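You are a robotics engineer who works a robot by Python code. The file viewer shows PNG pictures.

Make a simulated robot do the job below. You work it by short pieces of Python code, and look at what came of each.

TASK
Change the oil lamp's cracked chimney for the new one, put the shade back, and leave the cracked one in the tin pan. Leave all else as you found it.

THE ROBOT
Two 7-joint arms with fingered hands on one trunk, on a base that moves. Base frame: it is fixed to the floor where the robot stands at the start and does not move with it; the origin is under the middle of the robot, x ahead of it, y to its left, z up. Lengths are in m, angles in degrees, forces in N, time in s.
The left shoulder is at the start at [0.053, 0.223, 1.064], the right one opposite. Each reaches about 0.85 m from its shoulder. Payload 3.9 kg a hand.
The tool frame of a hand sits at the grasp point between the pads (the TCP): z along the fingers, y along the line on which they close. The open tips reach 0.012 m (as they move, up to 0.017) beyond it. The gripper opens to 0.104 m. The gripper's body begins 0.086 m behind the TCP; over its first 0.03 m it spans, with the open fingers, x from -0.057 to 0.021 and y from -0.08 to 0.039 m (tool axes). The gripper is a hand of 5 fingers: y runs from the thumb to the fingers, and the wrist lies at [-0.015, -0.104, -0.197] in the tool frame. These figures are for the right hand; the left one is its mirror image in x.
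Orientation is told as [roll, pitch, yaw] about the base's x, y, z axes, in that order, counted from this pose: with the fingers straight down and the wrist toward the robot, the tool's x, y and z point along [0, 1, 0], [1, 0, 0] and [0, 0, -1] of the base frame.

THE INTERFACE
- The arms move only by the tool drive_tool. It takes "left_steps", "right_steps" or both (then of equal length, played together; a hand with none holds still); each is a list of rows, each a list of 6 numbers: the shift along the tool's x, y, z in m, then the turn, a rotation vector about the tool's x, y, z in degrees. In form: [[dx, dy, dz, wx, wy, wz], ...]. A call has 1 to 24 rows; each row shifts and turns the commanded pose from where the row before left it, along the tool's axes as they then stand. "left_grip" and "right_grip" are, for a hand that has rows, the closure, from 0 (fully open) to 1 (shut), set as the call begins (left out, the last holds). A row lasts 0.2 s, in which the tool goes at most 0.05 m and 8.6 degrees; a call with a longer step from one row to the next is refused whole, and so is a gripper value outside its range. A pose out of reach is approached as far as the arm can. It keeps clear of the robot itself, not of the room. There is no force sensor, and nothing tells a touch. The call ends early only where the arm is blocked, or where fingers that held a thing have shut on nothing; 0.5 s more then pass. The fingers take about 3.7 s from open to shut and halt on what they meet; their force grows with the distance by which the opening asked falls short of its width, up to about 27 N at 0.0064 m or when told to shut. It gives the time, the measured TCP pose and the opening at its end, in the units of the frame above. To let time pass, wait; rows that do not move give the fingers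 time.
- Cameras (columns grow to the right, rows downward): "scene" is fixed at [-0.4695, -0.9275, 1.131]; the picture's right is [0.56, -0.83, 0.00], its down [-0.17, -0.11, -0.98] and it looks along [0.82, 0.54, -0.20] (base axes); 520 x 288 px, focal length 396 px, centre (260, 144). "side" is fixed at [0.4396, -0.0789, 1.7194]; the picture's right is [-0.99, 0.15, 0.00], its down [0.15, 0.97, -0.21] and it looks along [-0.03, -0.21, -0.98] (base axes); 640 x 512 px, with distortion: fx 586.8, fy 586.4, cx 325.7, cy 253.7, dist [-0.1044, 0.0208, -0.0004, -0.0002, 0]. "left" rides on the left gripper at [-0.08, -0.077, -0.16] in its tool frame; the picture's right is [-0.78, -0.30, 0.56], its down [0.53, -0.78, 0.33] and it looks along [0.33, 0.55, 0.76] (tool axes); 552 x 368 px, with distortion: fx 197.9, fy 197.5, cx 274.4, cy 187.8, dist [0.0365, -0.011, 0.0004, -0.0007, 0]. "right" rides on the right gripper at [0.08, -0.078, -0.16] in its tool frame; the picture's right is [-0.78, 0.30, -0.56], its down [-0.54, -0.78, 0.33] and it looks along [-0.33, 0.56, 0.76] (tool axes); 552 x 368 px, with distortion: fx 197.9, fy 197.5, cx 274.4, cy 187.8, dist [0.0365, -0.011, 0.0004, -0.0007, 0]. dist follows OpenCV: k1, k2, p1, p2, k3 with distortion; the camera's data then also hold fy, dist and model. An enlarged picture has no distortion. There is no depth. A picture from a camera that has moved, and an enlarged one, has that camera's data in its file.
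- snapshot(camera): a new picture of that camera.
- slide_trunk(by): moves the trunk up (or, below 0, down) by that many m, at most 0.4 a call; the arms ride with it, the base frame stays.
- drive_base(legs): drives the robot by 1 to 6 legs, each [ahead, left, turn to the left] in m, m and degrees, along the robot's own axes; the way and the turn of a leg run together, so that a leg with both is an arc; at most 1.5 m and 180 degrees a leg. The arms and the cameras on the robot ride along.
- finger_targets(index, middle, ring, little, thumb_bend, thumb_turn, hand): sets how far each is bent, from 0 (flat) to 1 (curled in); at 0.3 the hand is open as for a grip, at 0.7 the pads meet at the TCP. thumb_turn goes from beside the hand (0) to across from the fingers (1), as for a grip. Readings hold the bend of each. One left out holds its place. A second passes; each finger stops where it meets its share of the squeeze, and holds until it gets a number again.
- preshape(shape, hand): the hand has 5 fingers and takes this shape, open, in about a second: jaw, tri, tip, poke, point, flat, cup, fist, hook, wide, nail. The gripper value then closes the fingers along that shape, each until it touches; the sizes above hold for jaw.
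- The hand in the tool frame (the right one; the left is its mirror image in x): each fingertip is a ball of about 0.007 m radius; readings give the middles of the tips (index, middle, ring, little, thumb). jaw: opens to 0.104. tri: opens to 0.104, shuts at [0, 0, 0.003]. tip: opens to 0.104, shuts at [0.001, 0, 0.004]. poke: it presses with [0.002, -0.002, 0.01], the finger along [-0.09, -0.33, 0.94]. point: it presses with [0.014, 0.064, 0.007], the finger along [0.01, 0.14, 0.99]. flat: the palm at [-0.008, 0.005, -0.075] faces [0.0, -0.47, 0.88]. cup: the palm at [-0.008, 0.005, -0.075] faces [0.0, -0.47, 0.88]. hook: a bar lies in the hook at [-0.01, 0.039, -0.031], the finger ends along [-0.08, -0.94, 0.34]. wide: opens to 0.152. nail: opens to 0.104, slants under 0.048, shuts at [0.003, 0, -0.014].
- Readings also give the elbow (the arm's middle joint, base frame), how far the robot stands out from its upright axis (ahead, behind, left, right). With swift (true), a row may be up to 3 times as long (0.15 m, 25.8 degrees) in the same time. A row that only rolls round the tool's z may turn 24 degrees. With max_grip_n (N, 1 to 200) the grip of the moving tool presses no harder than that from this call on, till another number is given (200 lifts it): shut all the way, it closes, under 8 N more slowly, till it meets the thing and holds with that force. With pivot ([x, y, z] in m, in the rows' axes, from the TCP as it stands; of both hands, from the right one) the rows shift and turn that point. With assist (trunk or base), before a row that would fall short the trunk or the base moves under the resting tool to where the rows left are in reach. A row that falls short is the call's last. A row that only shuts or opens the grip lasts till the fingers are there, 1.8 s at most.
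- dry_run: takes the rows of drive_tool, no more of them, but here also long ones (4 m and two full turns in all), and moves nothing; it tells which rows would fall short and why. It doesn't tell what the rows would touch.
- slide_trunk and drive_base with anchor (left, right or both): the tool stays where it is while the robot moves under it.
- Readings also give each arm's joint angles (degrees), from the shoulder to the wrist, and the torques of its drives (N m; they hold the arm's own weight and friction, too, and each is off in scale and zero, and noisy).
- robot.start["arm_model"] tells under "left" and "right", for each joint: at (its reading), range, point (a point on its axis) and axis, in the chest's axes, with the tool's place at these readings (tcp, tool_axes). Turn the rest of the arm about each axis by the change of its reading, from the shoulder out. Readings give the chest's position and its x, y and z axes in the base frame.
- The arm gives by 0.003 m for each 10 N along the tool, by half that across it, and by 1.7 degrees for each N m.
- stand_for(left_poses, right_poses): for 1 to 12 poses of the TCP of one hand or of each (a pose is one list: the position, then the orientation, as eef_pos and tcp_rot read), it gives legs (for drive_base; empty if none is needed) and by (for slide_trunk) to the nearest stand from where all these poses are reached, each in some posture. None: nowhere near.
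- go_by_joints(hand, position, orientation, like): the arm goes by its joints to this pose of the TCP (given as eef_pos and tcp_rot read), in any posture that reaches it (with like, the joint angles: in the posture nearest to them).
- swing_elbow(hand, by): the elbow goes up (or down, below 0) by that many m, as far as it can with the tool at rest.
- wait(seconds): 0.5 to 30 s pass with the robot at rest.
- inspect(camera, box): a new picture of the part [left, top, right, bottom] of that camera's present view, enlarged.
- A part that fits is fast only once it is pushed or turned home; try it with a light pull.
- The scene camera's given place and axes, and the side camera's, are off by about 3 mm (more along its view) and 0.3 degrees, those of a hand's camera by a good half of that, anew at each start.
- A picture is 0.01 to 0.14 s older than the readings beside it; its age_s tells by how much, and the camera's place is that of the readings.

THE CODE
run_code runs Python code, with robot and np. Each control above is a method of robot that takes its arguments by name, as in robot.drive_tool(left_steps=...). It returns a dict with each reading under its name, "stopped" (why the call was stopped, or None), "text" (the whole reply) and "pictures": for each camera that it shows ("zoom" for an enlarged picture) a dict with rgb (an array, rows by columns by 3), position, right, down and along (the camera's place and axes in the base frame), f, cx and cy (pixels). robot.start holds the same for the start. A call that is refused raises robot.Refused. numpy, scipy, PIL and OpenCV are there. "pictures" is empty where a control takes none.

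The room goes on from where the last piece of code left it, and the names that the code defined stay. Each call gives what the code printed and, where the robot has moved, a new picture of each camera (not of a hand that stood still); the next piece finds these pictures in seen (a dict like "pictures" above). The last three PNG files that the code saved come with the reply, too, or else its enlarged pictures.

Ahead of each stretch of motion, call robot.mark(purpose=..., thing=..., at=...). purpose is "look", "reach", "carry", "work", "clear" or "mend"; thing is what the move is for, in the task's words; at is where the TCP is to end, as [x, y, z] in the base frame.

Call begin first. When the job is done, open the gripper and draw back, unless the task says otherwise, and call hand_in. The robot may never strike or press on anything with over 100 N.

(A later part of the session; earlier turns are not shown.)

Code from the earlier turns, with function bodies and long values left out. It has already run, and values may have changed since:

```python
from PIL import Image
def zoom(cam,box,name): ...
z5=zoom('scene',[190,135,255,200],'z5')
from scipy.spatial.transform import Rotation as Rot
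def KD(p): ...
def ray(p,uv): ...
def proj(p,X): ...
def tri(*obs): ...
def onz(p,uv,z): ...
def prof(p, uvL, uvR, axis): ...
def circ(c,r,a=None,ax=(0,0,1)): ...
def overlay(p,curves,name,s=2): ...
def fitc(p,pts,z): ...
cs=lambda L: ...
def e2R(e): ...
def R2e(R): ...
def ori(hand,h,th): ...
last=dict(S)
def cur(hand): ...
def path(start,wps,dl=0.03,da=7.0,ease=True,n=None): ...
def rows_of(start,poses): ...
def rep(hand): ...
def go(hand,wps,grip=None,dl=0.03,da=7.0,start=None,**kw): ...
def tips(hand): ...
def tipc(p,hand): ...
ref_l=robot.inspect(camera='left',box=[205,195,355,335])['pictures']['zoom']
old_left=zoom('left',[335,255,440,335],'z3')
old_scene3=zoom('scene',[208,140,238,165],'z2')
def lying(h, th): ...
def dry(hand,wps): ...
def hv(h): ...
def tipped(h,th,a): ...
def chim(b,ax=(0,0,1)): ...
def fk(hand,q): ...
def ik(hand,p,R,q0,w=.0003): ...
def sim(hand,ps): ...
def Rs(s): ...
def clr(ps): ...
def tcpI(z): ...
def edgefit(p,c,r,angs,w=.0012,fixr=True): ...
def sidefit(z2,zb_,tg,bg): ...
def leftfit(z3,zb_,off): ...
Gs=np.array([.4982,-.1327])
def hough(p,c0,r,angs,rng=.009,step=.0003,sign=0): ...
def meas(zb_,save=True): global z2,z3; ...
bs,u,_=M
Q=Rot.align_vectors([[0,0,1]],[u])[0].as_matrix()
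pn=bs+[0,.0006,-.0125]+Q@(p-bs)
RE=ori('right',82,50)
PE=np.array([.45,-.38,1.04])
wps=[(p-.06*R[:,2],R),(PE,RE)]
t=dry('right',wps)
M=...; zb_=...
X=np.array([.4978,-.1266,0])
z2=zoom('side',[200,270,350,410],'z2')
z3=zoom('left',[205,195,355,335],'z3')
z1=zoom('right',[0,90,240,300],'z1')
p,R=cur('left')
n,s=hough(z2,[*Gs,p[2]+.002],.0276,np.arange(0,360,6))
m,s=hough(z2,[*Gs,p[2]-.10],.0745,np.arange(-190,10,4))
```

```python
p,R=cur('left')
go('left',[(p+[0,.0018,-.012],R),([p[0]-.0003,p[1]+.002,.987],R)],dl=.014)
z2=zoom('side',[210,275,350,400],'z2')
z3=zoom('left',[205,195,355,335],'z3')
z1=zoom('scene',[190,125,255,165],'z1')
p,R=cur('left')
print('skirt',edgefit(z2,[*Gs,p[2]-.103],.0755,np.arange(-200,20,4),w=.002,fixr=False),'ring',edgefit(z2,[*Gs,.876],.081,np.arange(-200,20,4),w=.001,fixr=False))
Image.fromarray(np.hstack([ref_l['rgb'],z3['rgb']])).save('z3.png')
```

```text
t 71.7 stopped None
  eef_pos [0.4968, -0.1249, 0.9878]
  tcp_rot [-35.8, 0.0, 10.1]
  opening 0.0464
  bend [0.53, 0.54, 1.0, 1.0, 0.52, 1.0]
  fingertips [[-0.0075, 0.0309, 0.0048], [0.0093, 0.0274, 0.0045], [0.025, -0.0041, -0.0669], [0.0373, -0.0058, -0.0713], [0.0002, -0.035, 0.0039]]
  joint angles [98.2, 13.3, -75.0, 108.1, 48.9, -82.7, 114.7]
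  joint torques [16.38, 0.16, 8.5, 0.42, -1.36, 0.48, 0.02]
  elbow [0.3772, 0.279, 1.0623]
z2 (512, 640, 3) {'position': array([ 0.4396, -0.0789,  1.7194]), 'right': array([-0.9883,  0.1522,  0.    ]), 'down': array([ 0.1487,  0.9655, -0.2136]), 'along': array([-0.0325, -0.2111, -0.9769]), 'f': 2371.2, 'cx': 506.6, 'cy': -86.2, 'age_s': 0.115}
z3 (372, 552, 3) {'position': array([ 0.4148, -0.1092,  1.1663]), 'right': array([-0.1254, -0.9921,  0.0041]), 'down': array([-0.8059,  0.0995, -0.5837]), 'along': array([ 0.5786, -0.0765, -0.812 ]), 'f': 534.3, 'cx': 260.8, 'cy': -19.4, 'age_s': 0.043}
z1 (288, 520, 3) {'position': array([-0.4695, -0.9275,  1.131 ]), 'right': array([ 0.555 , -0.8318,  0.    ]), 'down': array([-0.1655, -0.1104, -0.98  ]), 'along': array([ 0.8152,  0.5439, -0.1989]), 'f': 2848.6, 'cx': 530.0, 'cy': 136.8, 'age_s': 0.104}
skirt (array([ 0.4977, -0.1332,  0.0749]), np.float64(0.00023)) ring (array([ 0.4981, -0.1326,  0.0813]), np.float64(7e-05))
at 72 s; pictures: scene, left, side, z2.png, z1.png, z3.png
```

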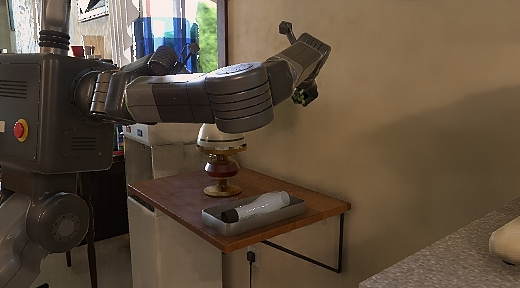

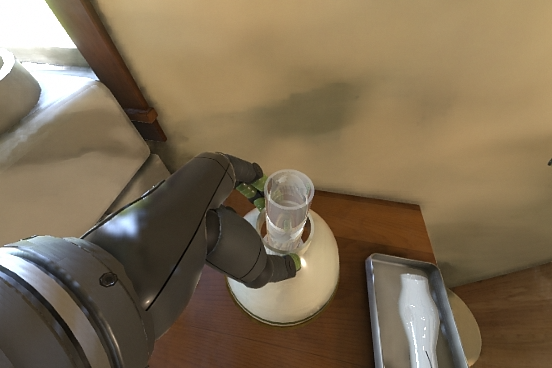

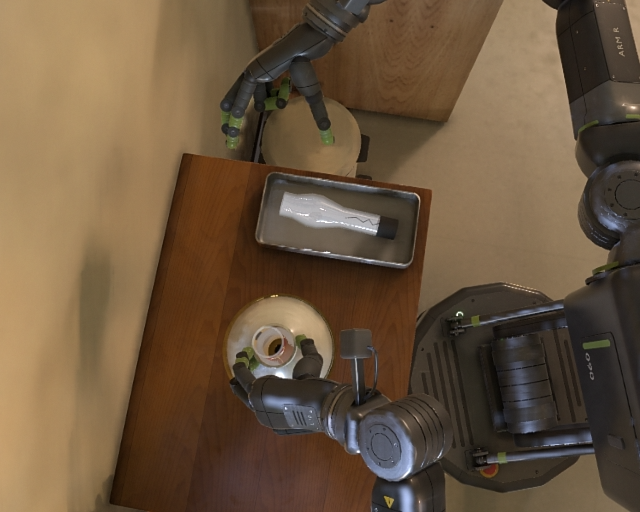

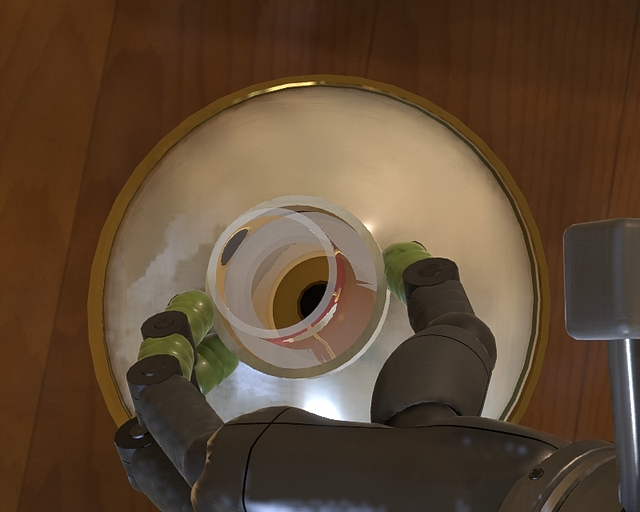

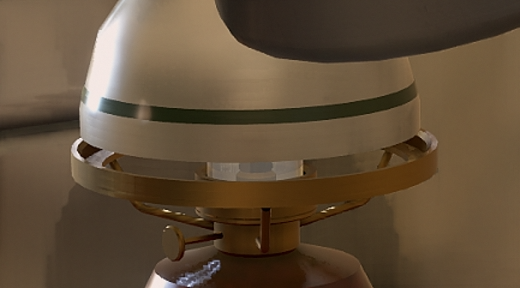

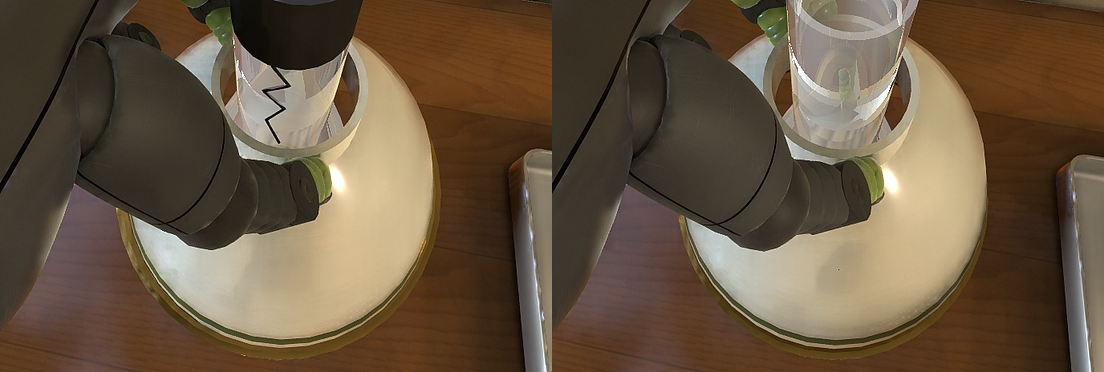

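```python
p,R=cur('left')
go('left',[(p+[.0007,-.0007,-.004],R),(p+[.0008,-.0008,-.016],R)],dl=.004)
z2=zoom('side',[210,275,350,400],'z2')
z3=zoom('left',[205,195,355,335],'z3')
z1=zoom('scene',[190,135,255,200],'z1')
Image.fromarray(np.hstack([z5['rgb'],z1['rgb']])).save('z1.png')
Image.fromarray(np.hstack([ref_l['rgb'],z3['rgb']])).save('z3.png')
```

```text
t 75.8 stopped None
  eef_pos [0.4975, -0.1261, 0.9754]
  tcp_rot [-36.0, 0.0, 9.9]
  opening 0.0457
  bend [0.53, 0.55, 1.0, 1.0, 0.51, 1.0]
  fingertips [[-0.0098, 0.029, 0.0033], [0.0089, 0.0279, 0.0047], [0.025, -0.0041, -0.0669], [0.0373, -0.0058, -0.0713], [0.0002, -0.035, 0.0039]]
  joint angles [96.7, 13.2, -76.1, 108.2, 47.1, -81.9, 115.2]
  joint torques [16.16, 0.76, 8.27, 0.55, -1.34, 0.64, -0.04]
  elbow [0.3814, 0.2801, 1.0527]
z2 (512, 640, 3) {'position': array([ 0.4396, -0.0789,  1.7194]), 'right': array([-0.9883,  0.1522,  0.    ]), 'down': array([ 0.1487,  0.9655, -0.2136]), 'along': array([-0.0325, -0.2111, -0.9769]), 'f': 2371.2, 'cx': 506.6, 'cy': -86.2, 'age_s': 0.075}
z3 (372, 552, 3) {'position': array([ 0.4161, -0.1098,  1.1523]), 'right': array([-0.1281, -0.9918,  0.0056]), 'down': array([-0.8061,  0.1008, -0.5831]), 'along': array([ 0.5777, -0.0793, -0.8124]), 'f': 534.3, 'cx': 260.8, 'cy': -19.4, 'age_s': 0.037}
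z1 (288, 520, 3) {'position': array([-0.4695, -0.9275,  1.131 ]), 'right': array([ 0.555 , -0.8318,  0.    ]), 'down': array([-0.1655, -0.1104, -0.98  ]), 'along': array([ 0.8152,  0.5439, -0.1989]), 'f': 1753.0, 'cx': 426.2, 'cy': 39.9, 'age_s': 0.118}
at 77 s; pictures: scene, left, side, z2.png, z1.png, z3.png
```

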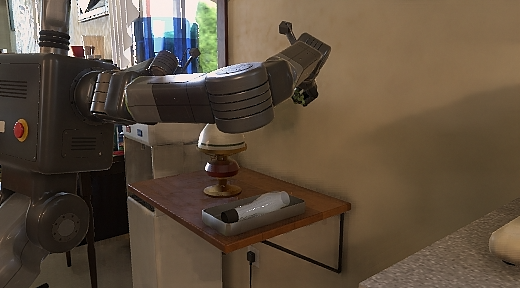

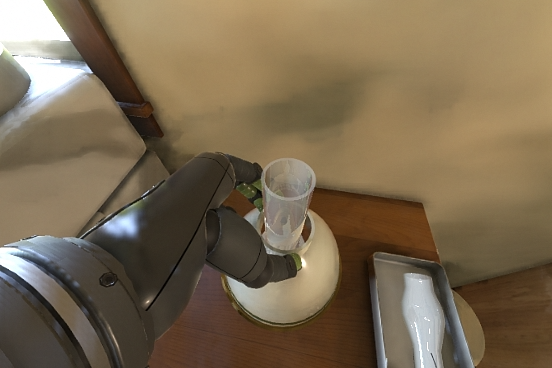

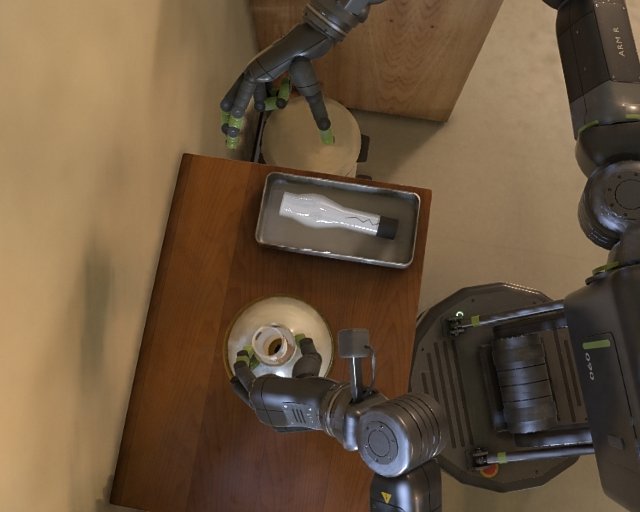

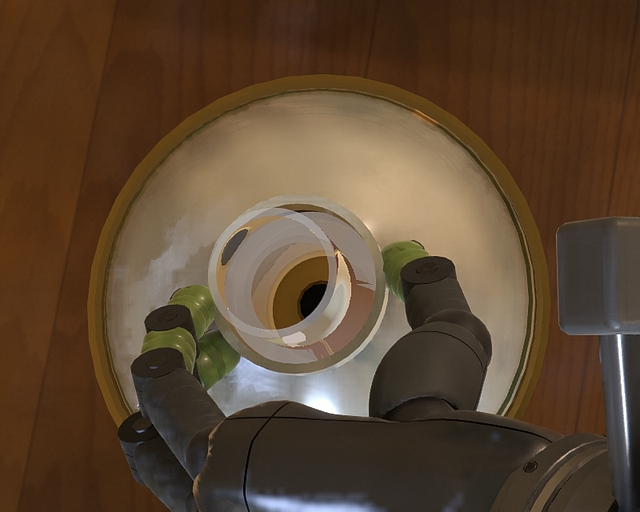

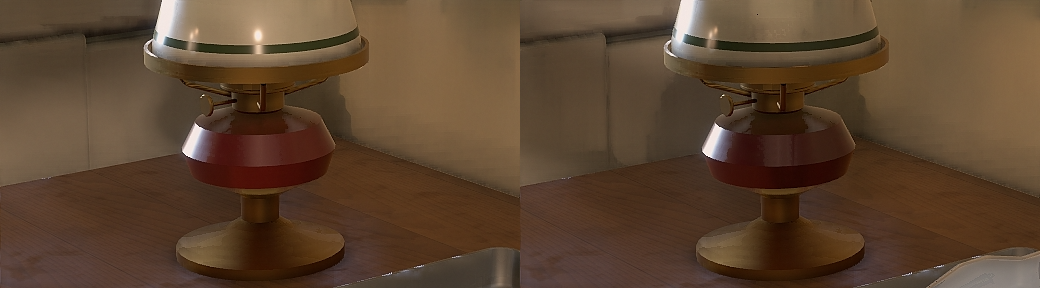

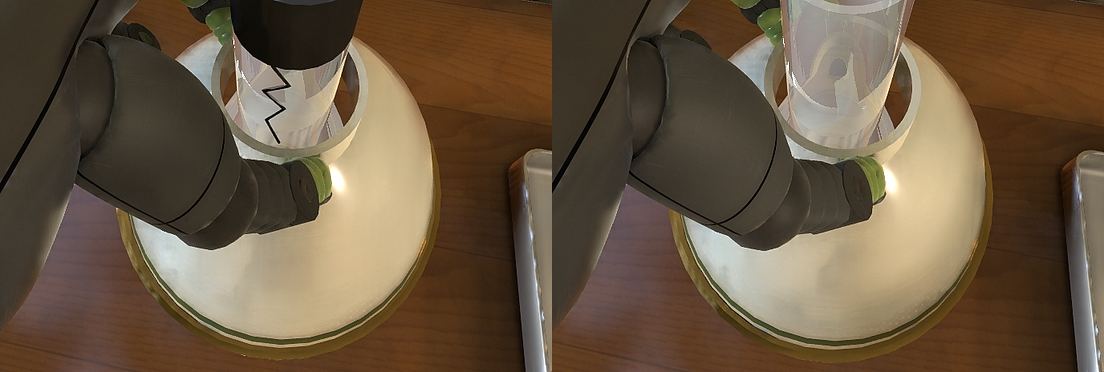

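```python
p,R=cur('left')
go('left',[(p+[0,0,-.002],R)],dl=.004)
p,R=cur('left');PE=np.array([.46,.04,1.10])
robot.mark(purpose='clear',thing='shade',at=PE.tolist())
last.update(robot.drive_tool(left_steps=[[0]*6],left_grip=0.15));rep('left')
if last['left_opening']>.07:
    go('left',[(p-.06*R[:,2],R),(PE,R)],grip=0.0,dl=.03)
z2=zoom('side',[210,275,350,415],'z2')
z3=zoom('left',[250,170,500,368],'z3')
z1=zoom('scene',[190,135,255,200],'z1')
zp=robot.inspect(camera='side',box=[240,155,440,285])['pictures']['zoom']
Image.fromarray(np.hstack([z5['rgb'],z1['rgb']])).save('z1.png')
Image.fromarray(np.hstack([z2['rgb'],zp['rgb']])).save('z2.png')
```

```text
t 79.1 stopped None
  eef_pos [0.4972, -0.1253, 0.9729]
  tcp_rot [-36.0, -0.1, 10.0]
  opening 0.046
  bend [0.53, 0.55, 1.0, 1.0, 0.52, 1.0]
  fingertips [[-0.0098, 0.029, 0.0033], [0.0089, 0.0279, 0.0047], [0.025, -0.0041, -0.0669], [0.0373, -0.0058, -0.0713], [0.0002, -0.035, 0.0039]]
  joint angles [96.5, 13.2, -76.2, 108.3, 46.8, -81.8, 115.3]
  joint torques [15.22, -0.17, 7.3, 0.59, -1.03, 0.35, 0.0]
  elbow [0.3772, 0.2799, 1.0573]
t 81.0 stopped None
  eef_pos [0.4966, -0.1257, 0.973]
  tcp_rot [-36.0, 0.0, 9.9]
  opening 0.0897
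  bend [0.36, 0.36, 0.96, 0.97, 0.35, 0.98]
  fingertips [[-0.0089, 0.0525, 0.0034], [0.0093, 0.0514, 0.0033], [0.0247, -0.0071, -0.0555], [0.0358, -0.0079, -0.0632], [-0.0002, -0.0523, 0.0026]]
  joint angles [96.3, 13.3, -76.2, 108.4, 46.7, -81.8, 115.3]
  joint torques [15.53, 0.28, 7.11, 0.25, -0.98, 0.34, -0.09]
  elbow [0.3757, 0.2798, 1.0535]
t 83.5 stopped None
  eef_pos [0.4601, 0.0379, 1.0985]
  tcp_rot [-36.0, -0.1, 9.9]
  opening 0.096
  bend [0.3, 0.3, 0.95, 0.96, 0.34, 0.97]
  fingertips [[-0.0089, 0.0586, 0.0024], [0.0095, 0.0588, 0.0042], [0.0247, -0.0071, -0.0555], [0.0364, -0.0088, -0.062], [-0.0001, -0.0601, 0.0008]]
  joint angles [105.1, 38.7, -58.0, 121.1, 72.6, -88.5, 102.2]
  joint torques [13.18, -0.14, 5.79, -1.83, -0.86, 0.46, -0.08]
  elbow [0.3156, 0.4136, 1.1028]
z2 (512, 640, 3) {'position': array([ 0.4396, -0.0789,  1.7194]), 'right': array([-0.9883,  0.1522,  0.    ]), 'down': array([ 0.1487,  0.9655, -0.2136]), 'along': array([-0.0325, -0.2111, -0.9769]), 'f': 2114.6, 'cx': 486.8, 'cy': -76.9, 'age_s': 0.123}
z3 (372, 552, 3) {'position': array([0.3789, 0.0559, 1.2738]), 'right': array([-0.1274, -0.9918,  0.0056]), 'down': array([-0.806 ,  0.1002, -0.5833]), 'along': array([ 0.578 , -0.0789, -0.8122]), 'f': 379.3, 'cx': 88.5, 'cy': 34.1, 'age_s': 0.025}
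z1 (288, 520, 3) {'position': array([-0.4695, -0.9275,  1.131 ]), 'right': array([ 0.555 , -0.8318,  0.    ]), 'down': array([-0.1655, -0.1104, -0.98  ]), 'along': array([ 0.8152,  0.5439, -0.1989]), 'f': 1753.0, 'cx': 426.2, 'cy': 39.9, 'age_s': 0.096}
at 85 s; pictures: scene, left, side, z3.png, z1.png, z2.png
```

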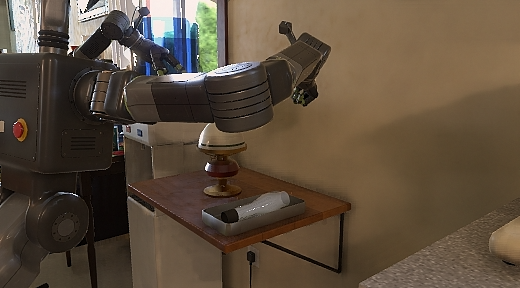

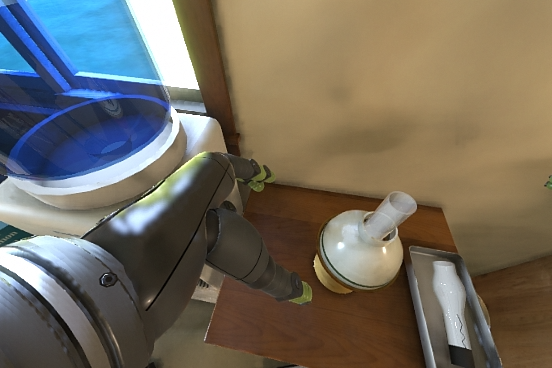

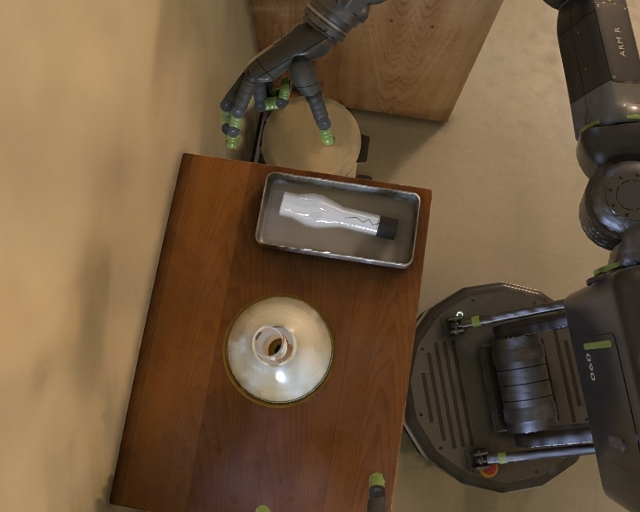

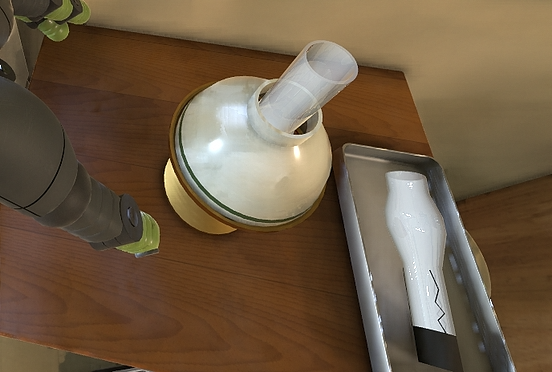

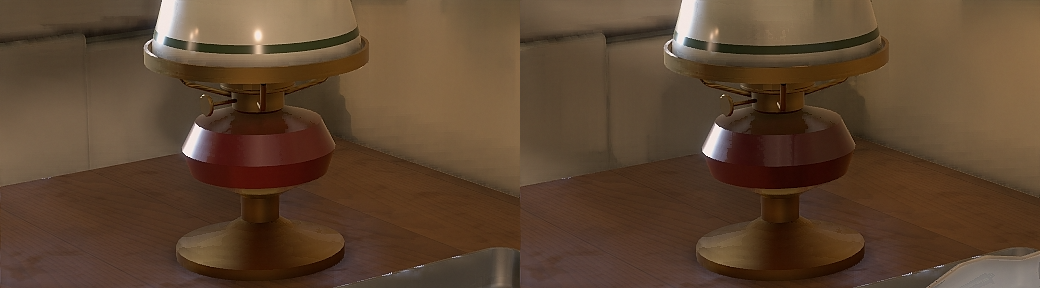

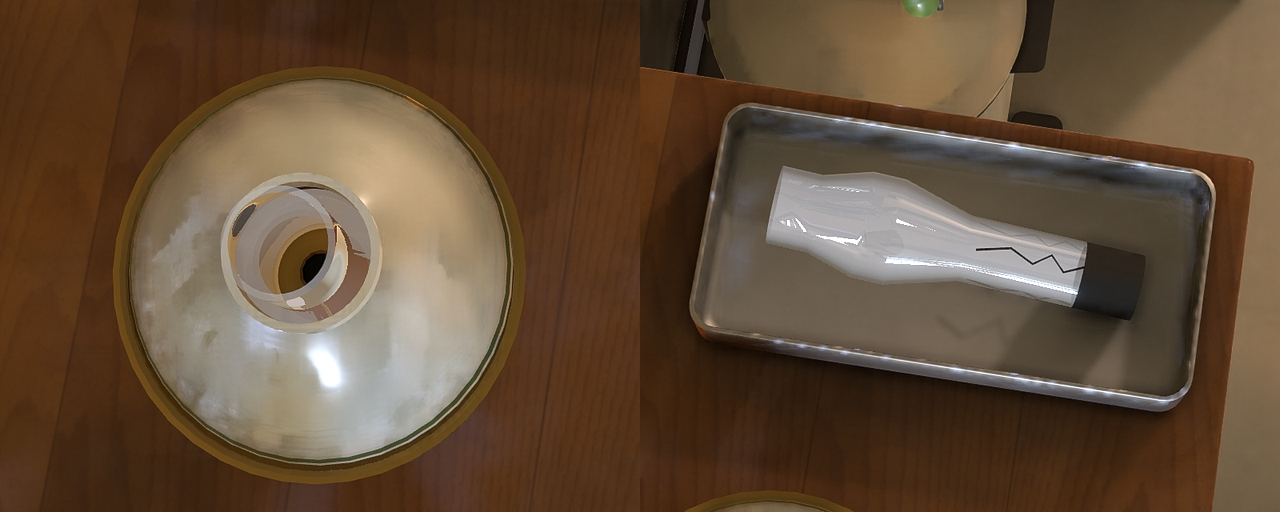

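Request:
hand_in()

```text
Handed in.
```

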